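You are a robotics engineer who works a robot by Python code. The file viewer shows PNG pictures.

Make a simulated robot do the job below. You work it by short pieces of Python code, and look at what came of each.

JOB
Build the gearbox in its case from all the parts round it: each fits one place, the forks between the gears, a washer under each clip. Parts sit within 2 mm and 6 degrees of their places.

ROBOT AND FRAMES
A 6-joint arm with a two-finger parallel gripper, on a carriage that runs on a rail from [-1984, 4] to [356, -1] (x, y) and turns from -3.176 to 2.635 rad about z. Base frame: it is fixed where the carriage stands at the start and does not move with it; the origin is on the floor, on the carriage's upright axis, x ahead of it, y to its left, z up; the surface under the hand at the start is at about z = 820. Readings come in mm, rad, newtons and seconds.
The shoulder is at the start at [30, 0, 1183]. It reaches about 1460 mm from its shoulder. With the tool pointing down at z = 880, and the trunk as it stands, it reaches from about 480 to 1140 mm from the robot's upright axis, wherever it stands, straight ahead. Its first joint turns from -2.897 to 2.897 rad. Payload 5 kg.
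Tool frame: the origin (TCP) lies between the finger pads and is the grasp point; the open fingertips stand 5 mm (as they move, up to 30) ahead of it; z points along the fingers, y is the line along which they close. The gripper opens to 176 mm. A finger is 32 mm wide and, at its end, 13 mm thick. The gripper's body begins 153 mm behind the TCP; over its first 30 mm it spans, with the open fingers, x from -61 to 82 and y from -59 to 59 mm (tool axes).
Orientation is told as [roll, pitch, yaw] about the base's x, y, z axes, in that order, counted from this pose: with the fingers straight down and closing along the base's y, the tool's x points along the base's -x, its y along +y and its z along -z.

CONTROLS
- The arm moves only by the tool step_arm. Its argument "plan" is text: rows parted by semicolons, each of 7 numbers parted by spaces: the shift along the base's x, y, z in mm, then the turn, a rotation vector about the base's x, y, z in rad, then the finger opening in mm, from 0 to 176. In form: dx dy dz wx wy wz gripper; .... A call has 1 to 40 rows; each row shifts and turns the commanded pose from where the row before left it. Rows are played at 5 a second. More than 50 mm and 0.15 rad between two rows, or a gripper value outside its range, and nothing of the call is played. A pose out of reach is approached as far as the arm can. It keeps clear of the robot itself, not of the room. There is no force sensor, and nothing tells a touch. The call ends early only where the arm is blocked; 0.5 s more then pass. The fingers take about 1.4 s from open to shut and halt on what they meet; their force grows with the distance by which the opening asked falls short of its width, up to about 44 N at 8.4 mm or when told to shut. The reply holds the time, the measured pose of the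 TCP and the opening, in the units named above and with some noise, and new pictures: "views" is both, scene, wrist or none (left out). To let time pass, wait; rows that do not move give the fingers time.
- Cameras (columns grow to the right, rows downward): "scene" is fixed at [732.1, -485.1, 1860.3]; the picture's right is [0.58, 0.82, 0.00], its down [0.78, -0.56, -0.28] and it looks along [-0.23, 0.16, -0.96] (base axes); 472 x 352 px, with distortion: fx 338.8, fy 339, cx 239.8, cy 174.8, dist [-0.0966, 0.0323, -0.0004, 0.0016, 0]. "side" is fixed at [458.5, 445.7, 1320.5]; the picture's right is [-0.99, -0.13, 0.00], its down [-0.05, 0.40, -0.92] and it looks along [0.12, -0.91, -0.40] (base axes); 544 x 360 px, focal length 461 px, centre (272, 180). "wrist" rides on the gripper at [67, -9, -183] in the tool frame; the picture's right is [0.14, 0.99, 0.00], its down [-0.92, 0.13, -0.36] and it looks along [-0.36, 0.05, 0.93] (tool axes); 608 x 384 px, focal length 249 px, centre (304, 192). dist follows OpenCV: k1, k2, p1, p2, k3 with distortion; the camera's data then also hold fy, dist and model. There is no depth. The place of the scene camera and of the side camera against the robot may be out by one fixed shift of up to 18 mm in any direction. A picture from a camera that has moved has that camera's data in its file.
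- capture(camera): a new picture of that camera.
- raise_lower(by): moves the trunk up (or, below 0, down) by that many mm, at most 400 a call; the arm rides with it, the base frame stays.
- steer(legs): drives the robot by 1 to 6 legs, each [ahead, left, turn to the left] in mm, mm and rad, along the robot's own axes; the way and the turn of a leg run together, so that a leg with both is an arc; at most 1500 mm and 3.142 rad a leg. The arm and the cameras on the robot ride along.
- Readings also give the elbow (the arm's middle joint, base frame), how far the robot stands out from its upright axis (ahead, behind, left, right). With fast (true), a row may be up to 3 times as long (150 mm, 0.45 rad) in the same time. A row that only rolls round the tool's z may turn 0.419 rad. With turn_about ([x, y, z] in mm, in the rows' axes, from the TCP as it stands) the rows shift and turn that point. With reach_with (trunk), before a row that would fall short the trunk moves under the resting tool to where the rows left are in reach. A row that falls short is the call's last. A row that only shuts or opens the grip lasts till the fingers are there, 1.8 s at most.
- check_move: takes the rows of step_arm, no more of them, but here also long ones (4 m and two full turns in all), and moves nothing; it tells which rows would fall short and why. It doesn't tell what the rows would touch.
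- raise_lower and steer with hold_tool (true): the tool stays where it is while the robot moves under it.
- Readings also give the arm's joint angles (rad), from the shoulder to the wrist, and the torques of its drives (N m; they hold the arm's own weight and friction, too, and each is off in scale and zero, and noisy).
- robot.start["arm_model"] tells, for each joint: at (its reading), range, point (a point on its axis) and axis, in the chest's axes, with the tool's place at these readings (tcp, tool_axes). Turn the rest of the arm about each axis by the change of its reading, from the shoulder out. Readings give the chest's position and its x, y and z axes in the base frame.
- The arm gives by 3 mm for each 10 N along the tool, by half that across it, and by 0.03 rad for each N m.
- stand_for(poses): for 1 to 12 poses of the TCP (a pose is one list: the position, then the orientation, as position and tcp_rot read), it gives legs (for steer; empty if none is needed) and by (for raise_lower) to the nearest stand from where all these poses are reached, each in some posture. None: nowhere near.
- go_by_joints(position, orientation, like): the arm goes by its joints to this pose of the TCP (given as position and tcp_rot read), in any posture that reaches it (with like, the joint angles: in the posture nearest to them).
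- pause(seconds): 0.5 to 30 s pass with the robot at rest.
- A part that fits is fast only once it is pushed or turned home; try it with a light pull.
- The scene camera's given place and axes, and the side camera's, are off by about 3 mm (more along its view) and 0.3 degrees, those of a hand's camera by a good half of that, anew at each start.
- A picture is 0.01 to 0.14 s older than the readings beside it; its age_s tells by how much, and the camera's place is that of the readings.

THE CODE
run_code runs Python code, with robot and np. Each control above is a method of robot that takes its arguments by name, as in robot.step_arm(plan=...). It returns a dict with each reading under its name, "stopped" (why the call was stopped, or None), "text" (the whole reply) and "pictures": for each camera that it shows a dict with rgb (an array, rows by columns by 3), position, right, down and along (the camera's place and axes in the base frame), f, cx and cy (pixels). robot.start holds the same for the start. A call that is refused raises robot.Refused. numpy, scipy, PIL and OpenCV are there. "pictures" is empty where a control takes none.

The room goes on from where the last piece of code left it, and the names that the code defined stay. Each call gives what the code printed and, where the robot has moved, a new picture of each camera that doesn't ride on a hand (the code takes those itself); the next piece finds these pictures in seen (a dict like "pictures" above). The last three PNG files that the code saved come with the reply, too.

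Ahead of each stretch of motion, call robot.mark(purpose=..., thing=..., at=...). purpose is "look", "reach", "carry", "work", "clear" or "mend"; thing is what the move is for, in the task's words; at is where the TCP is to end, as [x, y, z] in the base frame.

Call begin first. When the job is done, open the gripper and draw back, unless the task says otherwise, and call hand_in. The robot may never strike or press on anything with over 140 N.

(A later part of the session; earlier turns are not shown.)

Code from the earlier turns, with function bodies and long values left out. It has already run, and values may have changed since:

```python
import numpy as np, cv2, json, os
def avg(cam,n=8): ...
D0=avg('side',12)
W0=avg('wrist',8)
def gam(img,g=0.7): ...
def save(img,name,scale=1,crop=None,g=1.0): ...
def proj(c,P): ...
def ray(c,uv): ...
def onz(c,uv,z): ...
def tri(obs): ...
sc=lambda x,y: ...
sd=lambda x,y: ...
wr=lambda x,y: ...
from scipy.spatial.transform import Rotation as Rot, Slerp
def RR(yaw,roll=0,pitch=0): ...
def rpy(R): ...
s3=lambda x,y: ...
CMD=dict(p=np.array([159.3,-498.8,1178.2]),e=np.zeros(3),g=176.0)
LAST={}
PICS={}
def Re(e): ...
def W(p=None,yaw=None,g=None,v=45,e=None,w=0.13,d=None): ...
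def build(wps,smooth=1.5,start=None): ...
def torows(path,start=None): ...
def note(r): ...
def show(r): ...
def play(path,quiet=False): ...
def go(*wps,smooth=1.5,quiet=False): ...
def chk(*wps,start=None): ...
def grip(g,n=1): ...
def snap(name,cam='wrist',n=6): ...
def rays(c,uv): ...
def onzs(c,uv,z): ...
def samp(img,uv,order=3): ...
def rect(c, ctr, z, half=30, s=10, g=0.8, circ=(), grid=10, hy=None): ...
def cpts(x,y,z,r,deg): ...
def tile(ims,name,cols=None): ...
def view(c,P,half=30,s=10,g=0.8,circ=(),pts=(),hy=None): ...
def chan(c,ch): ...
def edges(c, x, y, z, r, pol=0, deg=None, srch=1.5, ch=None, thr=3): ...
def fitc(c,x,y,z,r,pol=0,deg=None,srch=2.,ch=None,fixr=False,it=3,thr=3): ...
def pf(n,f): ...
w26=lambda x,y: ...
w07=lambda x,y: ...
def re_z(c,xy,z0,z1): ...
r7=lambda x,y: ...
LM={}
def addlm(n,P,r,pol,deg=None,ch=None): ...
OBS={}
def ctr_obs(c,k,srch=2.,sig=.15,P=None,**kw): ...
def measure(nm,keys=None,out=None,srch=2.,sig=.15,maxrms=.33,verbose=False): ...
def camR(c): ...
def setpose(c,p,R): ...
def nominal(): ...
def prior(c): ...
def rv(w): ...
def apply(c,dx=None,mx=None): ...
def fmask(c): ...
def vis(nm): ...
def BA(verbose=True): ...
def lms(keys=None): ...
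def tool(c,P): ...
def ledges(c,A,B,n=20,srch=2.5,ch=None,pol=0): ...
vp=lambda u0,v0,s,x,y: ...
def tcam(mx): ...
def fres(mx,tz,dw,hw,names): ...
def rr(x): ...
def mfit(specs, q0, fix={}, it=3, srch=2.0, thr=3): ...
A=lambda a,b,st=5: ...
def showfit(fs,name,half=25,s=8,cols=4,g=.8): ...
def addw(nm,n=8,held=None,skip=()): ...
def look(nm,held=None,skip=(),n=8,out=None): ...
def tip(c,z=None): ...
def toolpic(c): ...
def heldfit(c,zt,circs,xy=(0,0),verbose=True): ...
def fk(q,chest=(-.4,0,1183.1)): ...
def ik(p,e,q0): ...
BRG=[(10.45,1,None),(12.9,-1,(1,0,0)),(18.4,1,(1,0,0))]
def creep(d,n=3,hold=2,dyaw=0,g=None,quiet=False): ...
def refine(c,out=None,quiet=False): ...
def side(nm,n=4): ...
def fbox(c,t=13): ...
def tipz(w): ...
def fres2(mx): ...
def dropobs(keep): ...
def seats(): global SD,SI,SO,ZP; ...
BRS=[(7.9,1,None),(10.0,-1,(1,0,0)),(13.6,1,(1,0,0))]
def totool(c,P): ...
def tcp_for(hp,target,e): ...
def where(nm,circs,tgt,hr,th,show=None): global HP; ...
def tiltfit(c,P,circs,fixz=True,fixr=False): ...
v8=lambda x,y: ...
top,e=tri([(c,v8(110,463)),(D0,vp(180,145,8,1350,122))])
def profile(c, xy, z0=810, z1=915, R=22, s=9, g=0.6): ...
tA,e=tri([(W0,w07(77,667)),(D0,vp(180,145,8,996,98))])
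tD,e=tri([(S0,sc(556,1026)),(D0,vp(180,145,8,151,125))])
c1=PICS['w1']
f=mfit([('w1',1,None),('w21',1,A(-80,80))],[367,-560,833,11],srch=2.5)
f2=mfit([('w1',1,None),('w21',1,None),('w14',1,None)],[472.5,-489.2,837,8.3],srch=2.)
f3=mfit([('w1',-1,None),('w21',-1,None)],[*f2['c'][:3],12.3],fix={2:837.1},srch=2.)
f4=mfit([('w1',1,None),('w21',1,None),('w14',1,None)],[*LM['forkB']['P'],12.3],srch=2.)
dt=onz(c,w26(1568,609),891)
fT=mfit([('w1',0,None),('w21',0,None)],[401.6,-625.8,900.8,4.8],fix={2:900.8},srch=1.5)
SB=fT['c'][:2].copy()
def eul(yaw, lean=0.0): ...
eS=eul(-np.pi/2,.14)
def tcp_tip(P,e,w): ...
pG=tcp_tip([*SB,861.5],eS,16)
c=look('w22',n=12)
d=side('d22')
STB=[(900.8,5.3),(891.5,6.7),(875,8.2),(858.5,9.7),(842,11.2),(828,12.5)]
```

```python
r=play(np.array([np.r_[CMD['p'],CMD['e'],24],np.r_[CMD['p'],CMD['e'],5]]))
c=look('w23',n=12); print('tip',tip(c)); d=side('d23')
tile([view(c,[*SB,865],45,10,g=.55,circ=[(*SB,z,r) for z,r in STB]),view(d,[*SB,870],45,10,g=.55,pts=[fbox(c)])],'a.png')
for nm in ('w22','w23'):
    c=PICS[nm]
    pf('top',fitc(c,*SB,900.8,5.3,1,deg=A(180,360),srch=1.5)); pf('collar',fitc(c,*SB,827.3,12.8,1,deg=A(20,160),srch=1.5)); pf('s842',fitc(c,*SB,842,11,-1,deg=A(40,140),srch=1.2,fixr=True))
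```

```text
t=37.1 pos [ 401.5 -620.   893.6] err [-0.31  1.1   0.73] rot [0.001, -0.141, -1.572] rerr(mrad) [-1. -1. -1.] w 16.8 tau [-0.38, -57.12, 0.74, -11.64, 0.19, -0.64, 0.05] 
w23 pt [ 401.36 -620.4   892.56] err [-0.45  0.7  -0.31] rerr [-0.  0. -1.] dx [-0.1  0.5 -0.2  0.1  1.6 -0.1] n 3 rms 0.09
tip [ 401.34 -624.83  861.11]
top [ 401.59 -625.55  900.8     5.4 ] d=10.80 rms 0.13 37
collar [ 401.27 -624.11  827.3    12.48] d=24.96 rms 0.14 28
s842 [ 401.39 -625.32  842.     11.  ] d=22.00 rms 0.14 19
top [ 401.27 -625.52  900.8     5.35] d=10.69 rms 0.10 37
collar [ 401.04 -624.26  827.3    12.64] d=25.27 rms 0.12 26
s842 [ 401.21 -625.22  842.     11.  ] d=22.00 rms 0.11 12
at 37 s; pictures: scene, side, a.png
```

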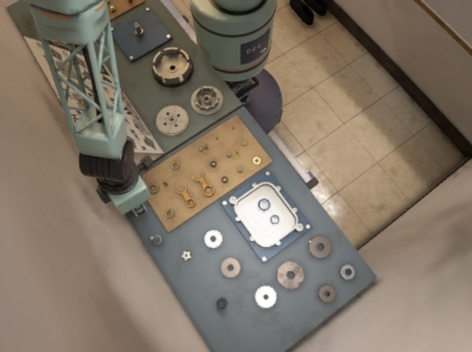

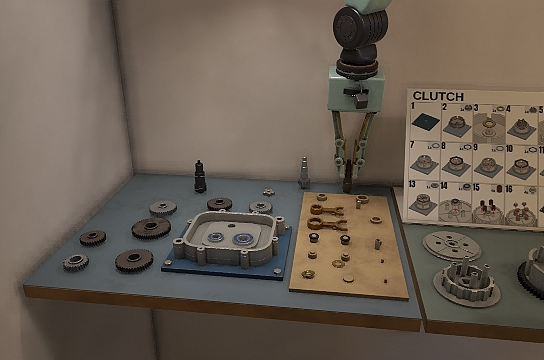

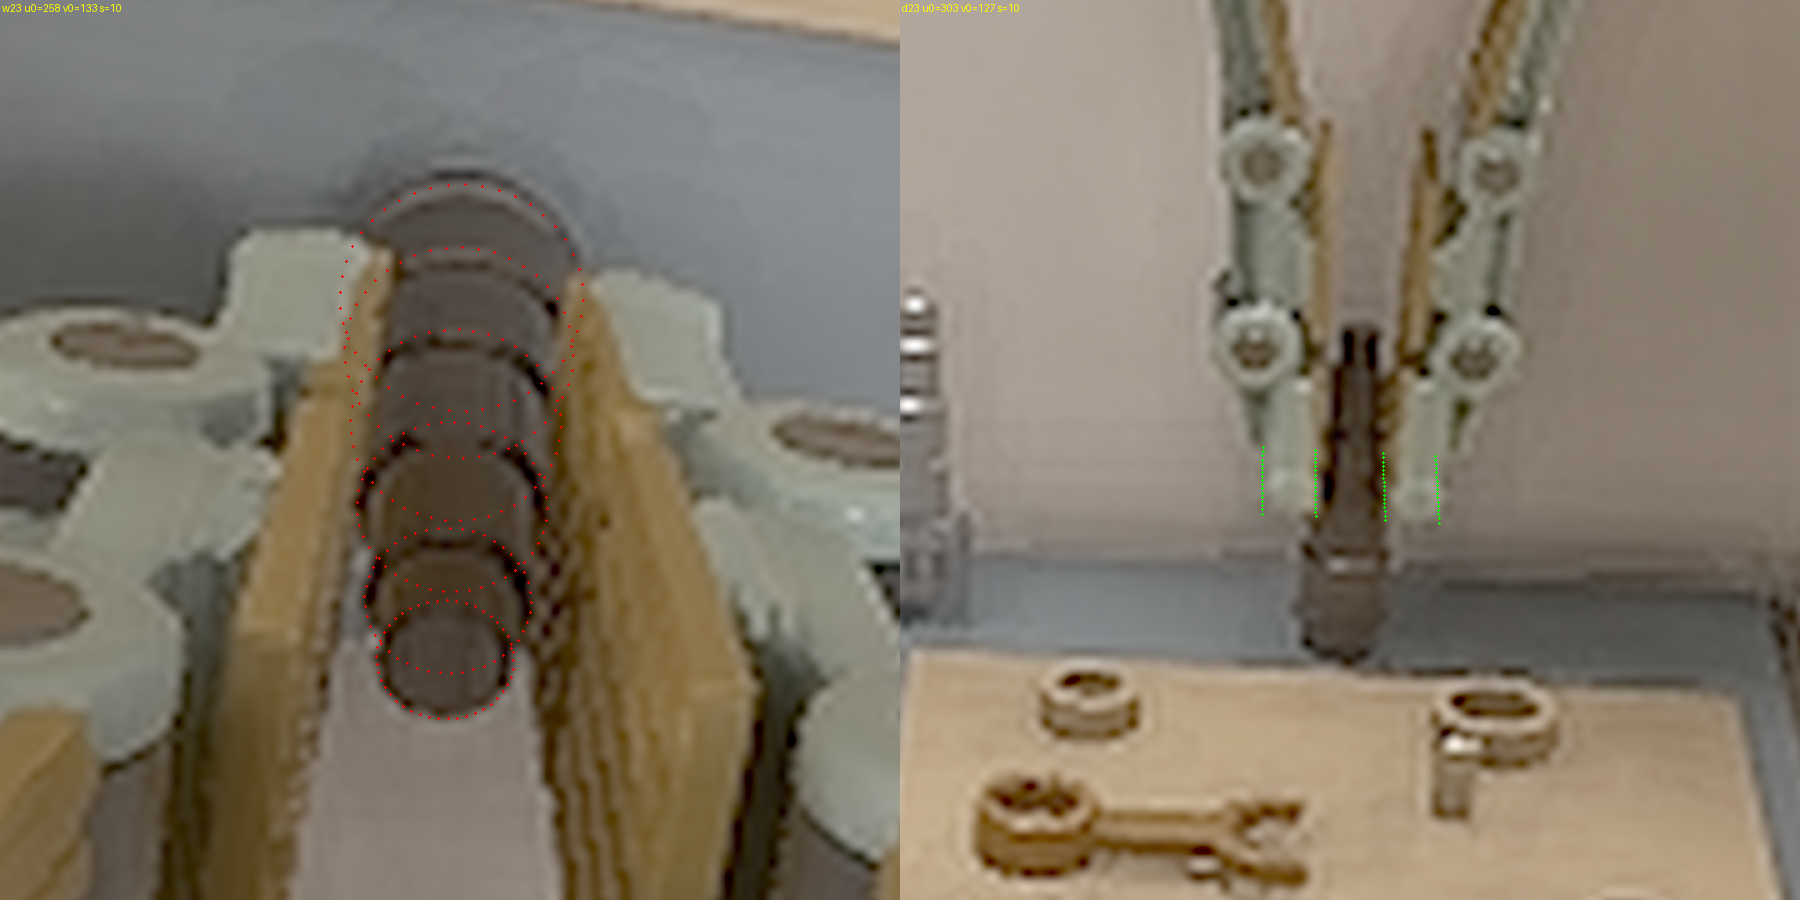

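```python
c=PICS['w23']; HB=totool(c,[401.2,-625.45,815.3]); HT=totool(c,[401.3,-625.5,900.8]); print(HB,HT)
REF=c
def inhand(c,ref,Ph,half=10,ch=None):
    # shift of a patch of the held part against the reference picture, in px
    u,v=np.round(proj(c,tool(c,Ph))[0]).astype(int)
    a=chan(ref,ch)[v-half:v+half+1,u-half:u+half+1]; b=chan(c,ch)[v-half:v+half+1,u-half:u+half+1]
    return a,b
BO=np.array([606.95,-314.65]); BI=np.array([661.2,-314.9])
eP=CMD['e'].copy(); p=tcp_for(HB,[*BO,849.7+3.5],eP)+[0.3,0,0]
robot.mark(purpose='carry',thing='brown output shaft',at=list(np.round(p-[0,0,15.5],1)))
r=go(W(d=[0,3,25],v=20),W(d=[15,50,42],v=35),W(p+[-25,-35,27],v=48),W(p+[0,0,20],v=25),W(p,v=8),W(p))
c=look('w24',held=(14,-10,85),out='b.png'); Pb=tool(c,HB)[0]; Pt=tool(c,HT)[0]; print('bottom',Pb,'OFF',Pb[:2]-BO,'top off',Pt[:2]-BO)
def axc(Pb,Pt,z,H=85.5): return Pb+(Pt-Pb)*(z-815.3)/H
for cc in (REF,c):
    Pb_,Pt_=tool(cc,HB)[0],tool(cc,HT)[0]
    f=fitc(cc,*Pt_,5.35,1,deg=A(180,360),srch=1.5); q=axc(Pb_,Pt_,827.3); f2=fitc(cc,*q,12.6,1,deg=A(30,150),srch=1.5,fixr=True); print('top',f['c'][:2]-Pt_[:2],f['c'][3],'collar',f2['c'][:2]-q[:2],f2['rms'])
d=side('d24')
tile([view(c,axc(Pb,Pt,850),45,10,g=.6,circ=[(*axc(Pb,Pt,827.3),13.5),(*Pt,5.4),(*BO,849.7,18.3)]),view(d,axc(Pb,Pt,840),30,15,g=.6,circ=[(*Pb,10),(*BO,849.7,10.4)])],'a.png')
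```

```text
[ 5.78 -0.13 77.21] [-6.2  -0.06 -7.44]
t=40.4 pos [ 606.9 -309.2  928. ] err [-0.48  0.4  -2.46] rot [0.001, -0.14, -1.574] rerr(mrad) [-0. -1. -3.] w 16.8 tau [0.23, -54.52, 1.34, -9.65, 0.13, -0.25, -0.1] 
w24 pt [ 606.88 -309.88  928.99] err [-0.5  -0.29 -1.48] rerr [ 1. -2. -2.] dx [-0.3 -0.5  0.8  0.5  0.2  0.5] n 12 rms 0.26
bottom [ 606.9  -314.83  851.72] OFF [-0.05 -0.18] top off [-0.15 -0.35]
top [-0.03 -0.01] 5.359714990961185 collar [-0.19  1.25] 0.1122645732011641
top [-0.04 -0.22] 5.257000479434907 collar [0.22 0.17] 0.2811997892213263
at 40 s; pictures: scene, side, b.png, a.png
```

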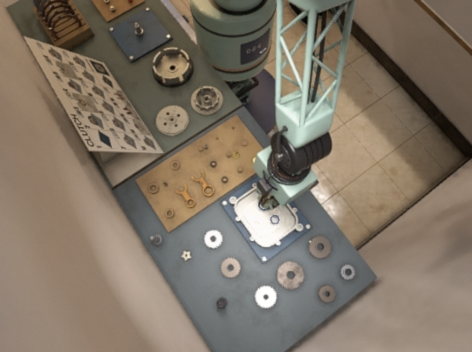

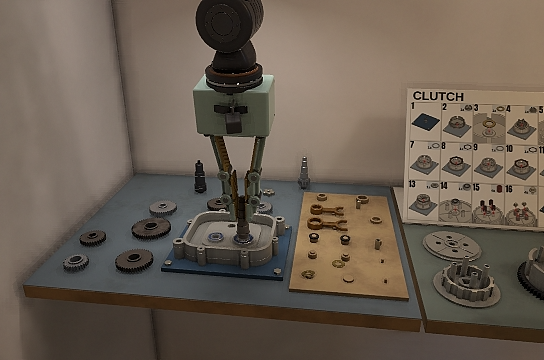

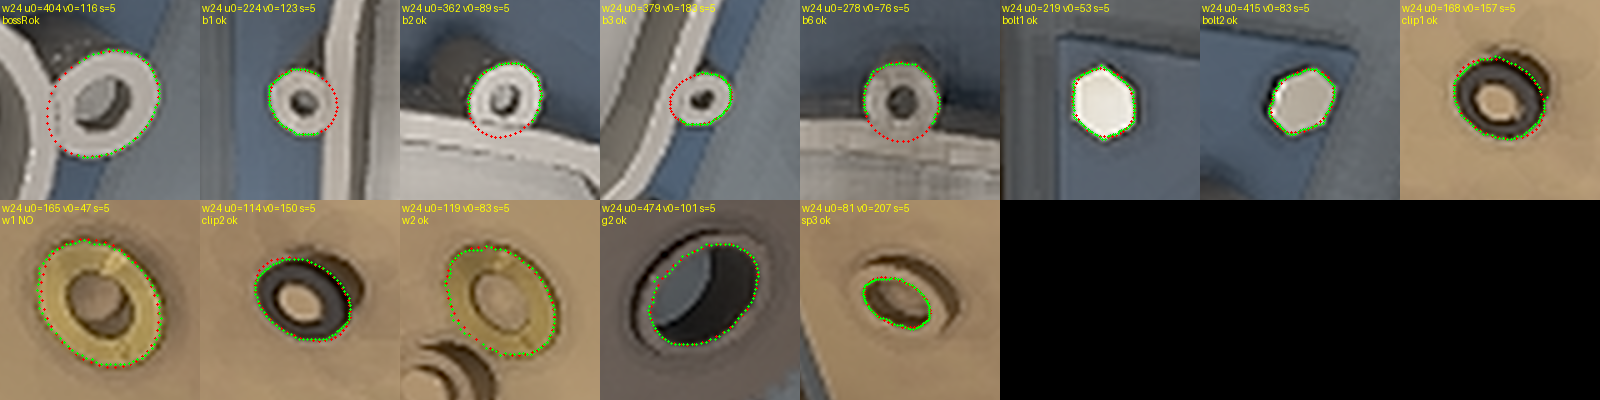

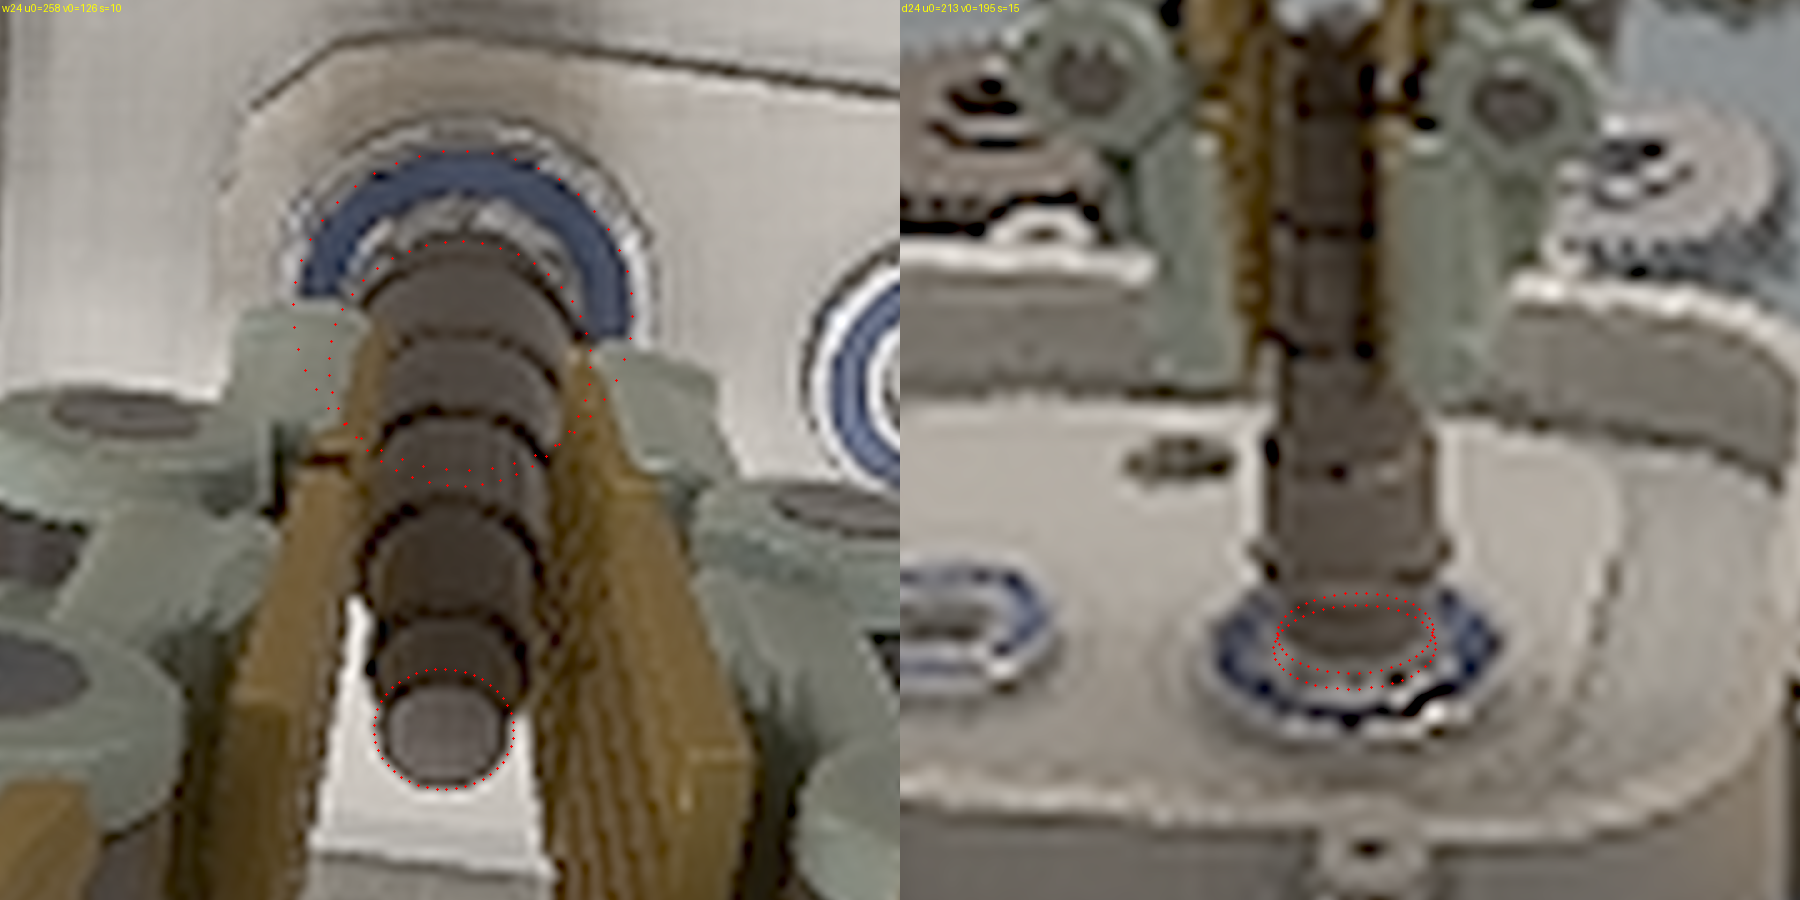

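```python
r=creep([0,0,-8],4,0)
c=look('w25',held=(14,-10,85)); Pb=tool(c,HB)[0]; print('bottom',Pb,'OFF',Pb[:2]-BO)
if Pb[2]<846.5:
    r=creep([0,0,-14],5,1)
    c=look('w26',held=(14,-10,85)); Pb=tool(c,HB)[0]; Pt=tool(c,HT)[0]; print('bottom',Pb,'OFF',Pb[:2]-BO,'top',Pt)
d=side('d26')
tile([view(c,axc(Pb,Pt,850),45,10,g=.6,circ=[(*Pt,5.4),(*BO,849.7,18.3)]),view(d,axc(Pb,Pt,840),30,15,g=.6)],'a.png')
```

```text
t=41.6 pos [ 607.6 -309.   923.2] err [0.22 0.6  0.74] rot [0.0, -0.141, -1.572] rerr(mrad) [-1.  0. -1.] w 16.8 tau [0.98, -55.12, 1.67, -9.91, 0.48, -0.37, -0.12] 
w25 pt [ 606.99 -309.35  922.12] err [-0.39  0.25 -0.35] rerr [ 1. -0. -1.] dx [-0.6  0.6 -0.6  1.3  0.  -0.1] n 12 rms 0.27
bottom [ 606.85 -314.33  844.85] OFF [-0.1   0.32]
t=42.8 pos [ 607.2 -309.1  915.6] err [-0.18  0.5   7.14] rot [0.004, -0.143, -1.57] rerr(mrad) [-3. -4.  1.] w 16.8 tau [1.22, -42.96, 2.03, -7.06, 0.52, 0.37, 0.11] 
w26 pt [ 606.72 -309.45  915.38] err [-0.66  0.15  6.91] rerr [-3. -7. -0.] dx [-0.3  0.3 -0.2  0.1 -2.6 -1.5] n 11 rms 0.24
bottom [ 607.14 -314.73  838.13] OFF [ 0.19 -0.08] top [ 606.6  -314.53  923.63]
at 43 s; pictures: scene, side, a.png
```

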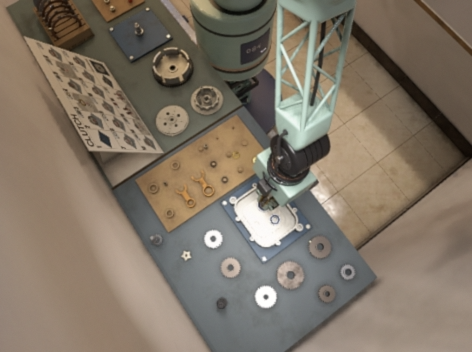

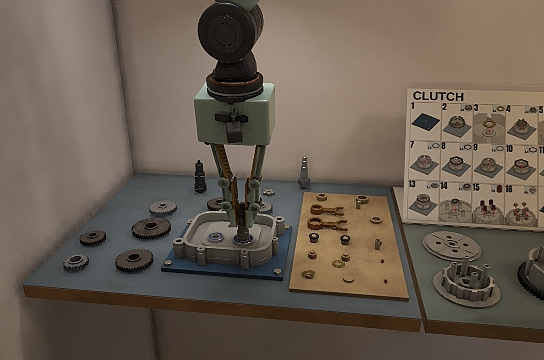

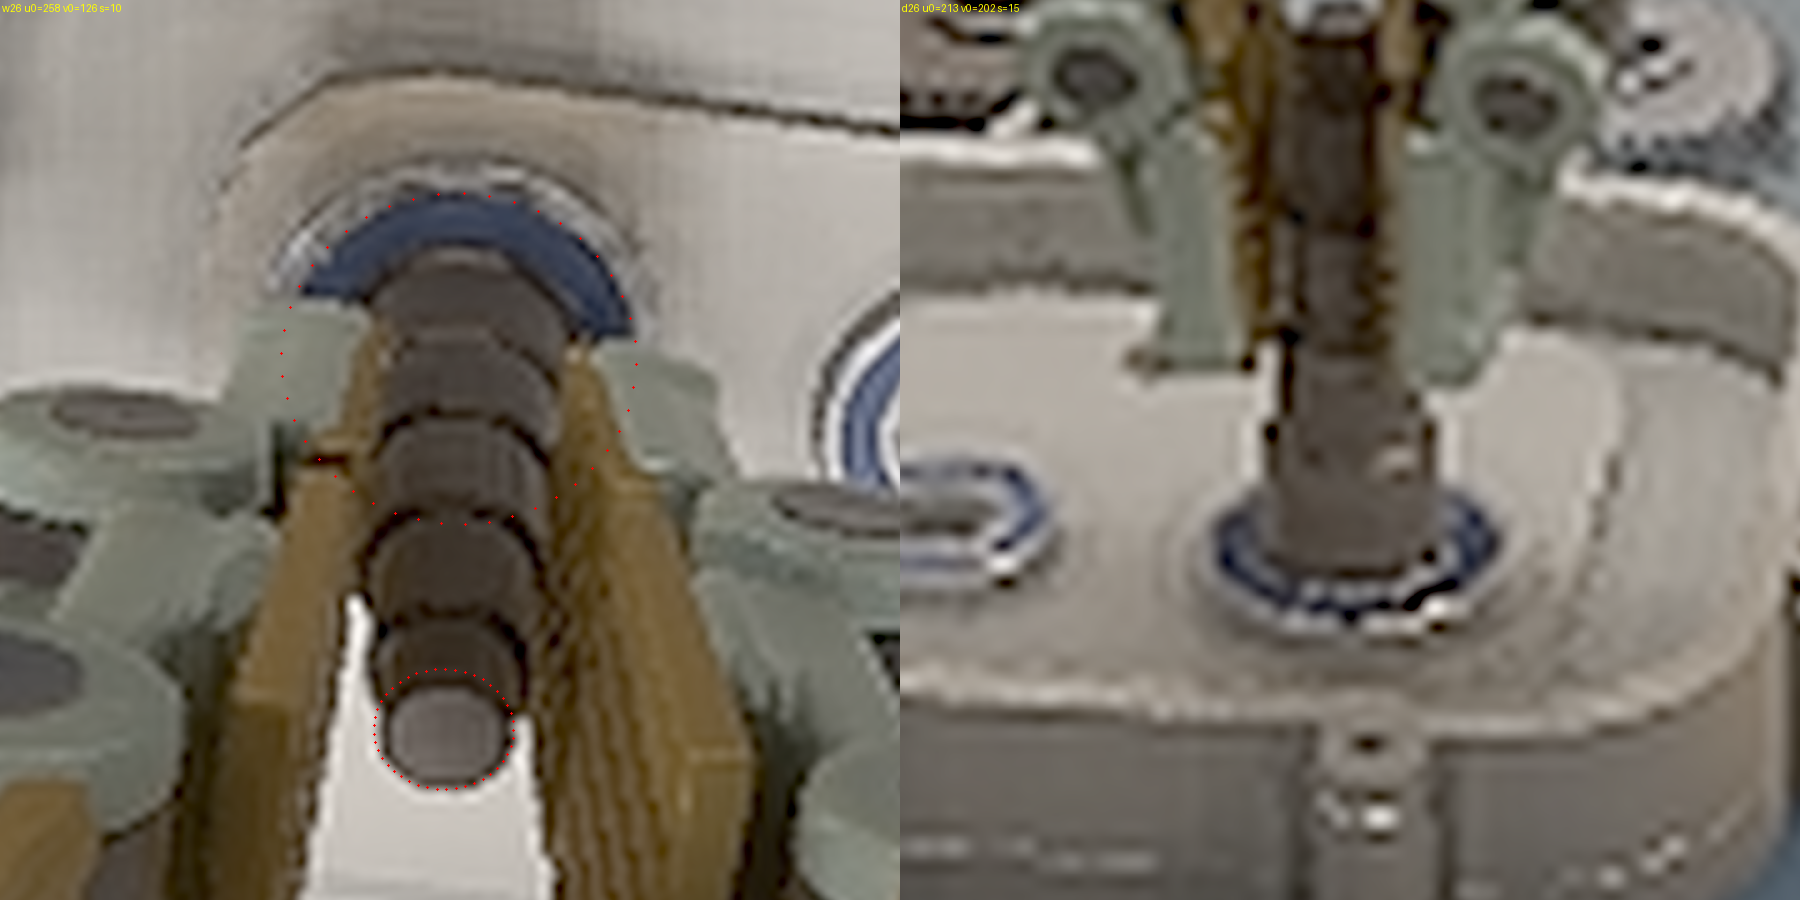

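```python
def pre(rows):
    # rows: list of (dpos from CMD, grip); returns the path and its end state
    P=np.array([np.r_[CMD['p']+np.array(d,float),CMD['e'],g] for d,g in rows]); return P,dict(p=P[-1,:3].copy(),e=P[-1,3:6].copy(),g=P[-1,6])
fA=mfit([('w21',0,None)],[509.9,-631.5,900.8,5.3],fix={2:900.8},srch=1.5); pf('top A',fA)
SA=np.array([509.9,-631.5]); pG=tcp_tip([*SA,861.7],eS,16)+[0.4,-.3,0]
robot.mark(purpose='clear',thing='brown output shaft',at=[607,-350,930])
P1,st=pre([([0,0,3.5],5),([0,0,7],5),([0,0,7],5),([0,0,7],36)])
play(np.r_[P1,build([W(d=[0,-36,12],g=44,v=18)],.8,st)],True)
robot.mark(purpose='reach',thing='grey input shaft',at=list(np.round(pG,1)))
r=go(W(pG+[12,80,36],g=48,v=48),W(pG+[0,34,18],v=28),W(pG,g=44,v=14),W(pG))
c=look('w27',n=12); print('tip',tip(c)); d=side('d27')
pf('top',fitc(c,*SA,900.8,5.35,0,deg=A(180,360),srch=2))
STA=[(900.8,5.4),(891.5,7),(875,8.5),(858.5,10),(842,11.5),(839,16)]
tile([view(c,[*SA,865],45,10,g=.65,circ=[(*SA,z,r) for z,r in STA]),view(d,[*SA,870],45,10,g=.55,pts=[fbox(c)])],'a.png')
view(d,[*BO,880],30,12,g=.6,pts=[np.array([[*BO,z] for z in range(850,925,3)])]).save('b.png')
```

```text
top A [ 510.2  -631.51  900.8     5.44] d=10.88 rms 0.39 67
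t=47.6 pos [ 507.4 -629.1  892. ] err [-2.9  -1.72 -1.07] rot [0.001, -0.134, -1.573] rerr(mrad) [ 6. -1. -2.] w 44.2 tau [0.08, -61.62, 0.57, -12.31, 0.28, -0.59, -0.1] 
w27 pt [ 507.87 -628.86  892.36] err [-2.43 -1.48 -0.71] rerr [ 5.  1. -5.] dx [-0.1  0.5  0.1 -1.   1.4 -1.7] n 3 rms 0.09
tip [ 507.82 -633.36  859.33]
top [ 510.07 -632.74  900.8     4.26] d=8.53 rms 0.16 37
at 48 s; pictures: scene, side, a.png, b.png
```

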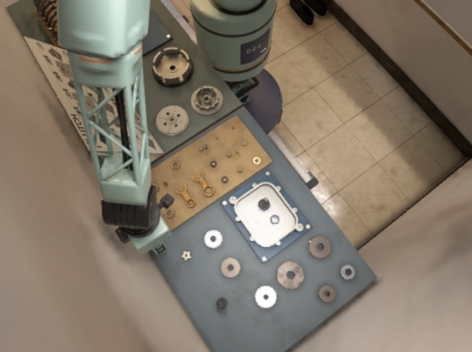

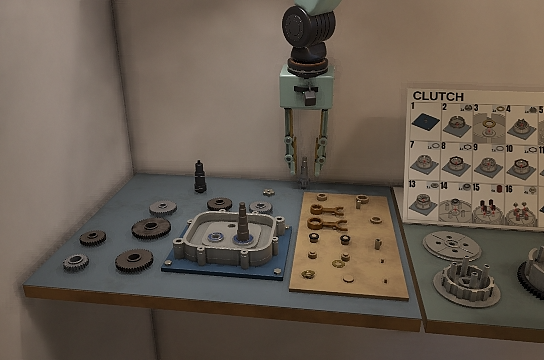

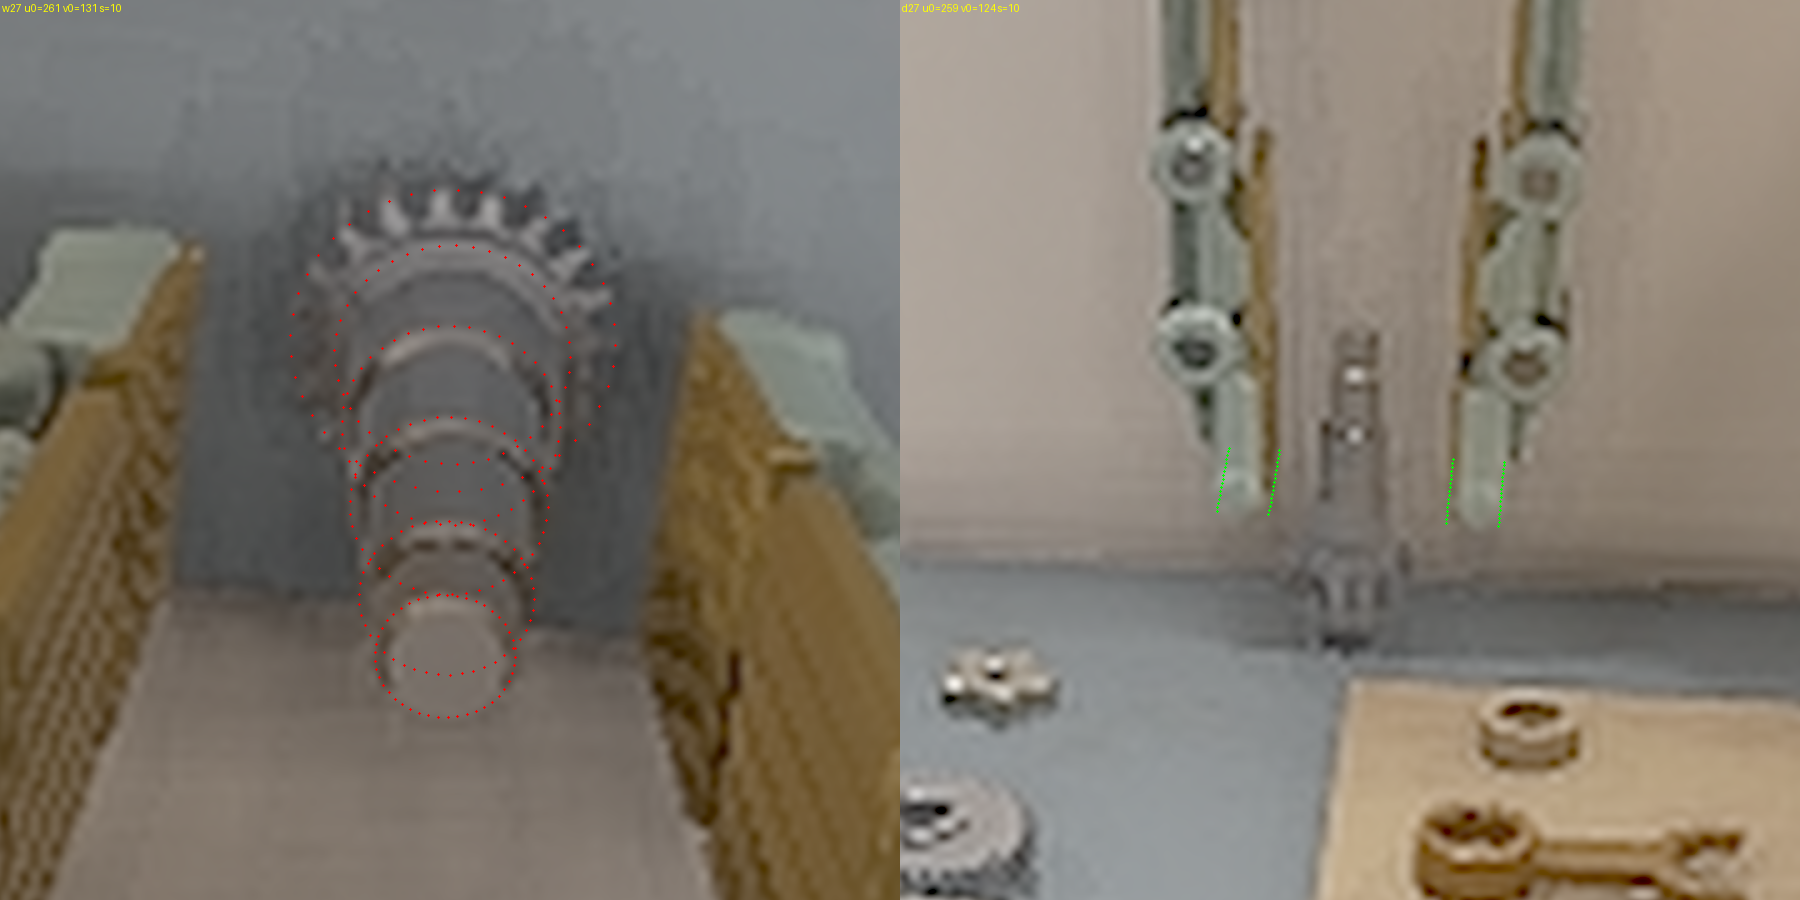

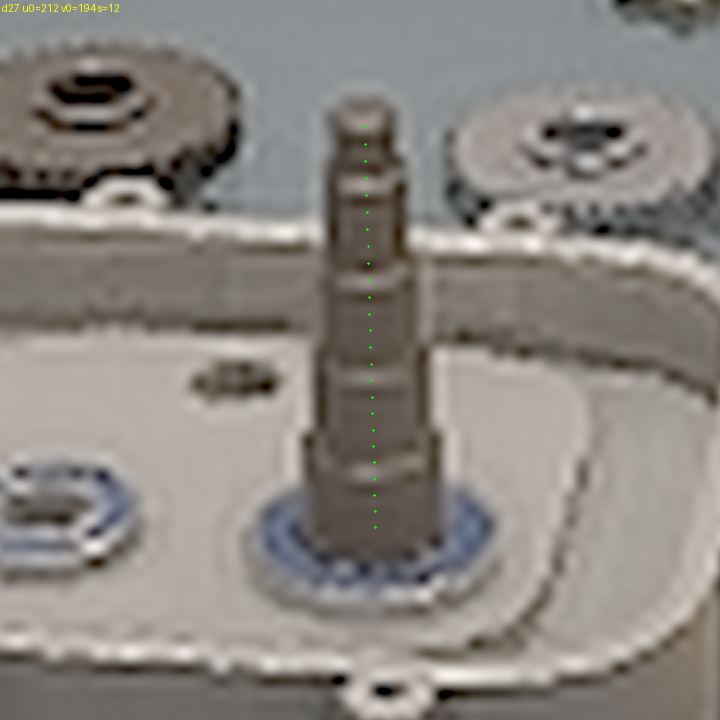

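```python
r=creep([1.0,0.5,0.3],2,2,g=26)
c=look('w28',n=8); print('tip',tip(c))
view(c,[*SA,865],45,10,g=.65,circ=[(*SA,z,r) for z,r in STA]).save('a.png')
```

```text
t=48.5 pos [ 510.  -627.9  893. ] err [-1.3  -1.02 -0.37] rot [0.001, -0.134, -1.573] rerr(mrad) [ 6. -1. -2.] w 26.7 tau [-0.22, -61.85, 1.24, -11.78, 0.2, -0.46, -0.03] 
w28 pt [ 509.5  -628.32  892.42] err [-1.8  -1.45 -0.95] rerr [ 4.  2. -5.] dx [-0.9  0.3 -0.2 -1.1  2.4 -1.6] n 3 rms 0.07
tip [ 509.42 -632.74  860.15]
at 49 s; pictures: scene, side, a.png
```

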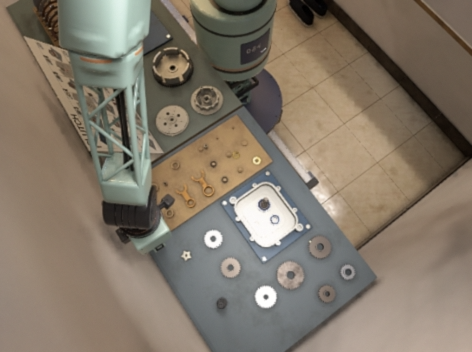

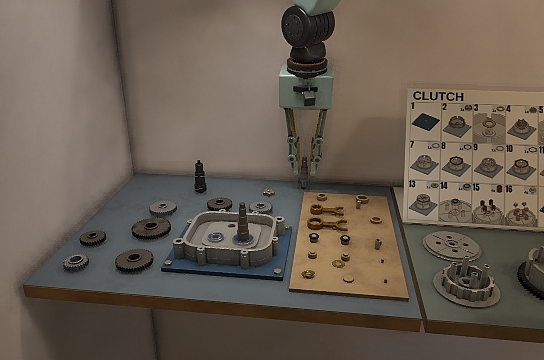

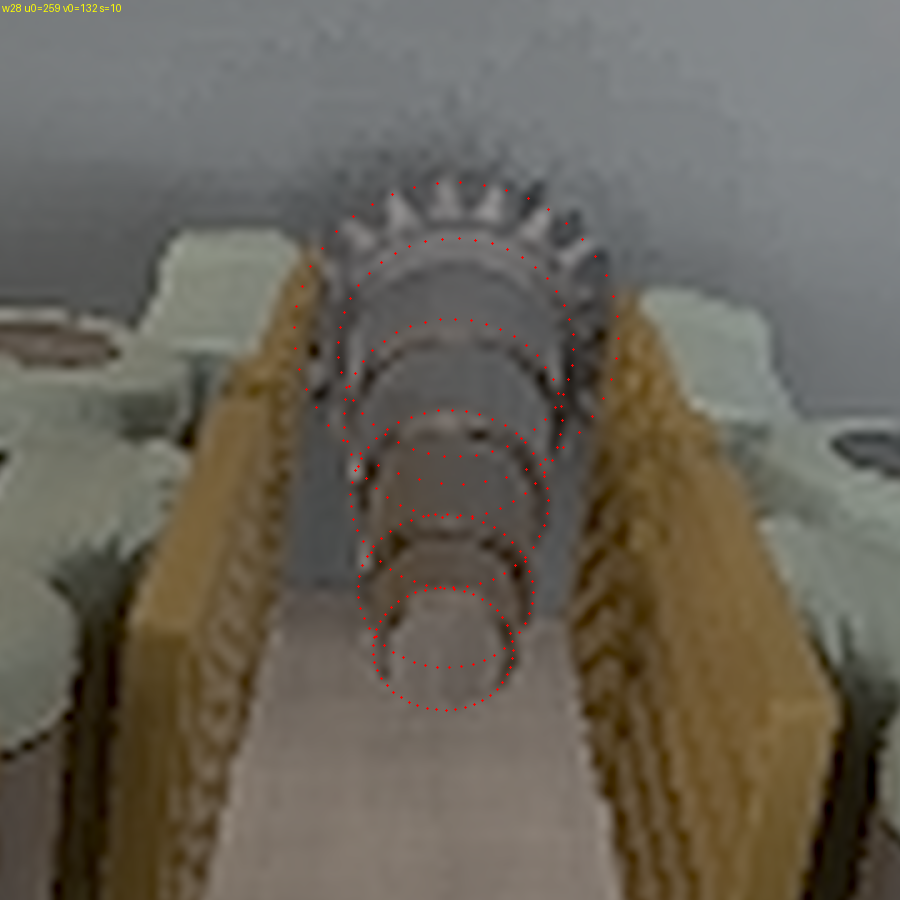

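```python
r=grip(5)
c=look('w29',n=10); print('tip',tip(c)); REF=c
SA=np.array([509.7,-631.75])
HB=totool(c,[*SA,815.3]); HT=totool(c,[*SA,900.8]); HB[1]=-.1; HT[1]=-.06; print(HB,HT)
assert 15.5<LAST['width']<18
eP=eul(-np.pi/2,.14); p=tcp_for(HB,[*BI,849.7+4],eP)+[0.4,0,0]
robot.mark(purpose='carry',thing='grey input shaft',at=list(np.round(p-[0,0,16],1)))
r=go(W(d=[0,3,25],v=20),W(d=[30,45,42],v=35),W(p+[-4,-50,27],v=48),W(p+[0,0,20],v=25),W(p,v=8),W(p))
c=look('w30',held=(17,-10,85)); Pb=tool(c,HB)[0]; Pt=tool(c,HT)[0]; print('bottom',Pb,'OFF',Pb[:2]-BI,'top off',Pt[:2]-BI)
d=side('d30')
tile([view(REF,(304,176),45,7,g=.6),view(c,(304,176),45,7,g=.6,circ=[(*Pt,5.4),(*BI,849.7,13.9)]),view(d,axc(Pb,Pt,840),25,12,g=.6,circ=[(*Pb,7.5),(*BI,849.7,7.9)])],'a.png')
```

```text
t=49.3 pos [ 510.1 -627.9  892.9] err [-1.2  -1.02 -0.47] rot [0.001, -0.136, -1.573] rerr(mrad) [ 4. -1. -2.] w 16.5 tau [0.96, -61.49, 1.93, -13.41, 0.33, -0.5, -0.1] 
w29 pt [ 509.49 -628.39  892.43] err [-1.81 -1.52 -0.95] rerr [ 3.  2. -5.] dx [-1.   0.2 -0.1 -1.   2.1 -1.8] n 3 rms 0.07
tip [ 509.42 -632.73  860.99]
[ 7.21 -0.1  76.86] [-4.47 -0.06 -7.84]
t=52.6 pos [ 660.4 -312.3  928.5] err [-1.3  -0.99 -2.32] rot [0.0, -0.142, -1.569] rerr(mrad) [-2. -0.  2.] w 16.5 tau [1.29, -56.54, 0.79, -11.44, 0.15, -0.16, -0.09] 
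w30 pt [ 659.96 -311.67  929.31] err [-1.74 -0.36 -1.51] rerr [ 0. -0.  2.] dx [-0.7  0.1  0.7  1.6  0.1 -0.5] n 12 rms 0.32
bottom [ 659.87 -315.26  852.19] OFF [-1.33 -0.36] top off [-1.3 -0.1]
at 53 s; pictures: scene, side, a.png
```

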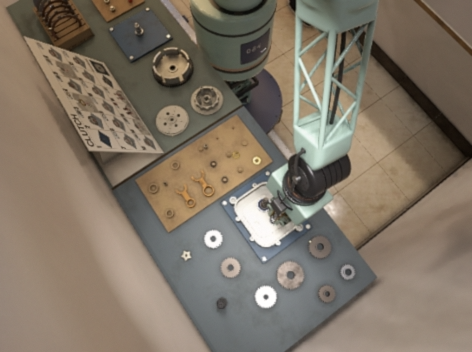

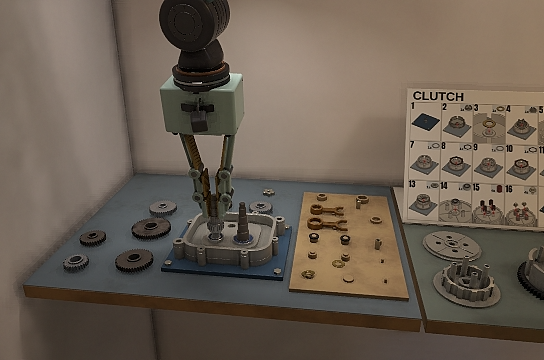

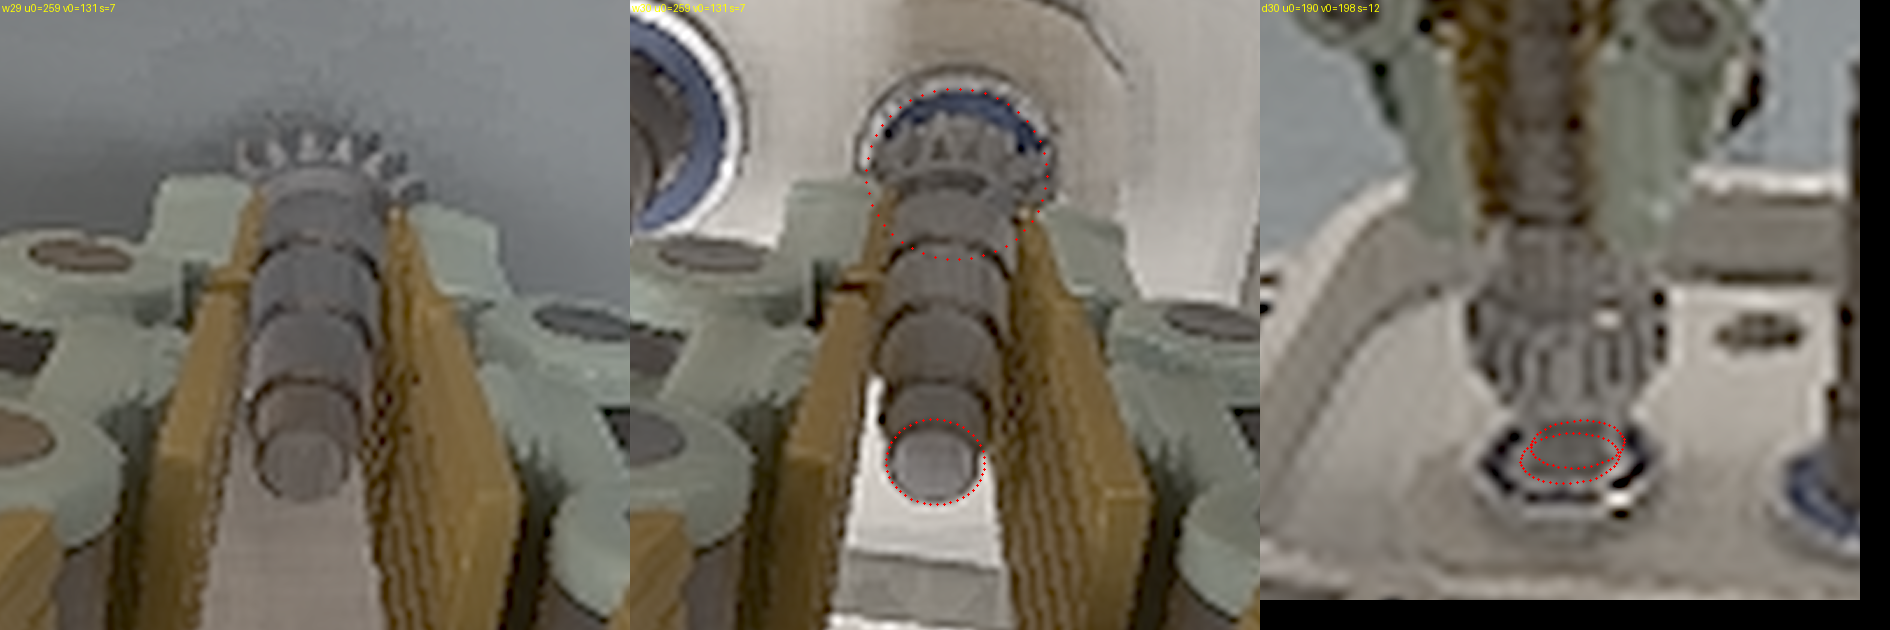

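```python
KEEP=['S0','D0','w0','w1','w2','w3','w4','w6','w12','w14','w20','w21','w24','w30','w27']
for k in ('sp2','forkS'): LM[k]['alive']=False
for k in ('clip1','clip2','g6','g2','sp3'): LM[k]['s']=2
for (p,k),o in list(OBS.items()):
    if k in ('clip1','clip2','g6','g2','sp3') and p.startswith('w'): OBS[p,k]=(o[0],.3,o[2])
dropobs(KEEP); BA(); seats()
def bearings():
    global BO,BI
    c=PICS['w20']; o=[]
    for P0,C in ((BO,BRG),(BI,BRS)):
        fs=[fitc(c,*P0,849.7,q[0],q[1],ch=q[2]) for q in C]; o.append(np.mean([f['c'] for f in fs],0)[:2])
    BO,BI=o; print(BO,BI)
bearings()
c=PICS['w30']; Pb=tool(c,HB)[0]; print('bottom',Pb,'OFF',Pb[:2]-BI,c['pt']-c['cmd'][:3])
r=creep([0.7,0.2,-2.0],2,2)
c=look('w31',held=(17,-10,85)); Pb=tool(c,HB)[0]; Pt=tool(c,HT)[0]; print('bottom',Pb,'OFF',Pb[:2]-BI,'top off',Pt[:2]-BI)
```

```text
BA chi2/n 0.41 mount [ 0.67  0.77 -1.89 -2.56  1.9   1.55] sd [0.18 0.15 0.14 0.61 0.73 0.61]
D0 [ 0.49  0.18 -1.58  1.27  2.49 -1.34] n 16 rms 0.28 []
S0 [ -1.12   2.7  -11.33   0.33  -0.52  -0.41] n 16 rms 0.13 []
w0 [ 0.06  0.11  0.07  1.4  -0.48 -0.15] n 8 rms 0.09 []
w1 [-0.11 -0.26 -0.06 -0.86  0.52  0.24] n 13 rms 0.07 []
w12 [ 0.45 -0.29 -0.45  0.01 -0.63 -1.2 ] n 11 rms 0.05 []
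w14 [ 0.08 -0.28 -0.47 -0.51 -0.49  0.93] n 8 rms 0.07 []
w2 [ 0.15 -0.02  0.13  0.27 -0.15  0.81] n 15 rms 0.06 []
w20 [-0.3   0.39 -0.23  0.3  -0.03  0.6 ] n 9 rms 0.06 []
w21 [-0.12 -0.16  0.05  0.13 -0.17 -1.61] n 9 rms 0.07 []
w24 [-0.14 -0.38  0.5  -0.48  0.41  0.6 ] n 12 rms 0.08 []
w27 [ 0.09  0.1  -0.07 -0.13  0.14 -0.38] n 3 rms 0.05 []
w3 [ 0.09 -0.01  0.18 -0.82  0.47  0.38] n 9 rms 0.07 []
w30 [-0.39  0.21  0.39  0.3   1.06 -0.23] n 12 rms 0.13 []
w4 [ 0.3   0.14 -0.23  1.26  0.6   0.28] n 5 rms 0.08 []
w6 [-0.16  0.43  0.23  0.07  0.66 -0.77] n 10 rms 0.07 []
seat O [ 607.07 -314.6   844.32   21.29] d=42.58 rms 0.16 105
seat I [ 661.3  -314.82  844.29   16.26] d=32.51 rms 0.13 55
seat D [ 641.01 -366.83  844.44    8.23] d=16.46 rms 0.11 86
[ 607.09 -314.64] [ 661.3  -314.97]
bottom [ 660.   -315.13  851.93] OFF [-1.3  -0.16] [-1.53 -0.13 -1.77]
t=53.5 pos [ 660.7 -309.8  927.6] err [-1.7   1.31 -1.22] rot [0.0, -0.142, -1.569] rerr(mrad) [-2. -0.  2.] w 16.5 tau [1.26, -57.4, 1.59, -12.15, 0.34, -0.25, 0.1] 
w31 pt [ 661.04 -310.25  927.28] err [-1.36  0.86 -1.54] rerr [-2.  1.  2.] dx [ 0.2 -0.3 -0.5  0.9  0.4  0.1] n 11 rms 0.08
bottom [ 660.91 -313.96  850.17] OFF [-0.39  1.01] top off [-0.31  1.4 ]
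at 54 s; pictures: scene, side
```

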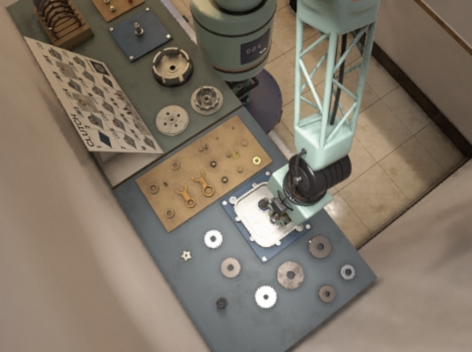

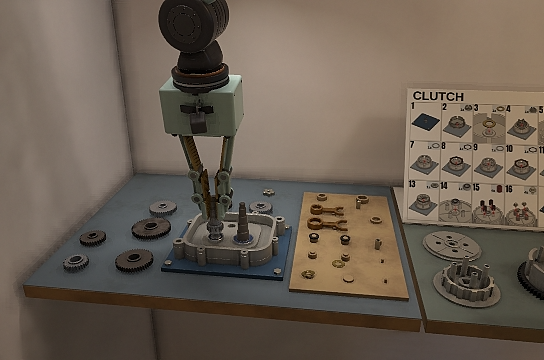

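```python
r=creep([-0.1,-0.5,-6],4,0)
c=look('w32',held=(17,-10,85)); Pb=tool(c,HB)[0]; print('bottom',Pb,'OFF',Pb[:2]-BI)
if Pb[2]<847:
    r=creep([0,0,-14],5,1)
    c=look('w33',held=(17,-10,85)); Pb=tool(c,HB)[0]; Pt=tool(c,HT)[0]; print('bottom',Pb,'OFF',Pb[:2]-BI,'top',Pt)
d=side('d33')
tile([view(c,(304,176),45,8,g=.6,circ=[(*tool(c,HT)[0],5.4),(*BI,849.7,13.9)]),view(d,axc(Pb,Pt,840),25,14,g=.6)],'a.png')
```

```text
t=54.5 pos [ 660.8 -312.4  922.1] err [-1.5  -0.79 -0.72] rot [-0.002, -0.142, -1.569] rerr(mrad) [-2.  2.  2.] w 16.5 tau [-0.39, -57.62, 0.87, -12.7, 0.13, -0.48, -0.1] 
w32 pt [ 661.48 -311.93  921.72] err [-0.82 -0.32 -1.1 ] rerr [-2.  2.  2.] dx [ 0.3  1.  -0.2 -0.3  0.6  0.8] n 12 rms 0.11
bottom [ 661.25 -315.66  844.61] OFF [-0.05 -0.69]
t=55.8 pos [ 661.9 -312.   915.2] err [-0.4  -0.39  6.38] rot [-0.001, -0.146, -1.567] rerr(mrad) [-6.  1.  4.] w 16.5 tau [0.33, -44.93, 1.26, -8.47, 0.48, -0.57, 0.32] 
w33 pt [ 661.71 -311.52  914.93] err [-0.59  0.09  6.11] rerr [-6.  1.  4.] dx [-0.8  0.2  0.2 -0.8  0.8 -0.7] n 11 rms 0.14
bottom [ 661.54 -315.61  837.84] OFF [ 0.24 -0.64] top [ 661.68 -314.79  923.33]
at 56 s; pictures: scene, side, a.png
```

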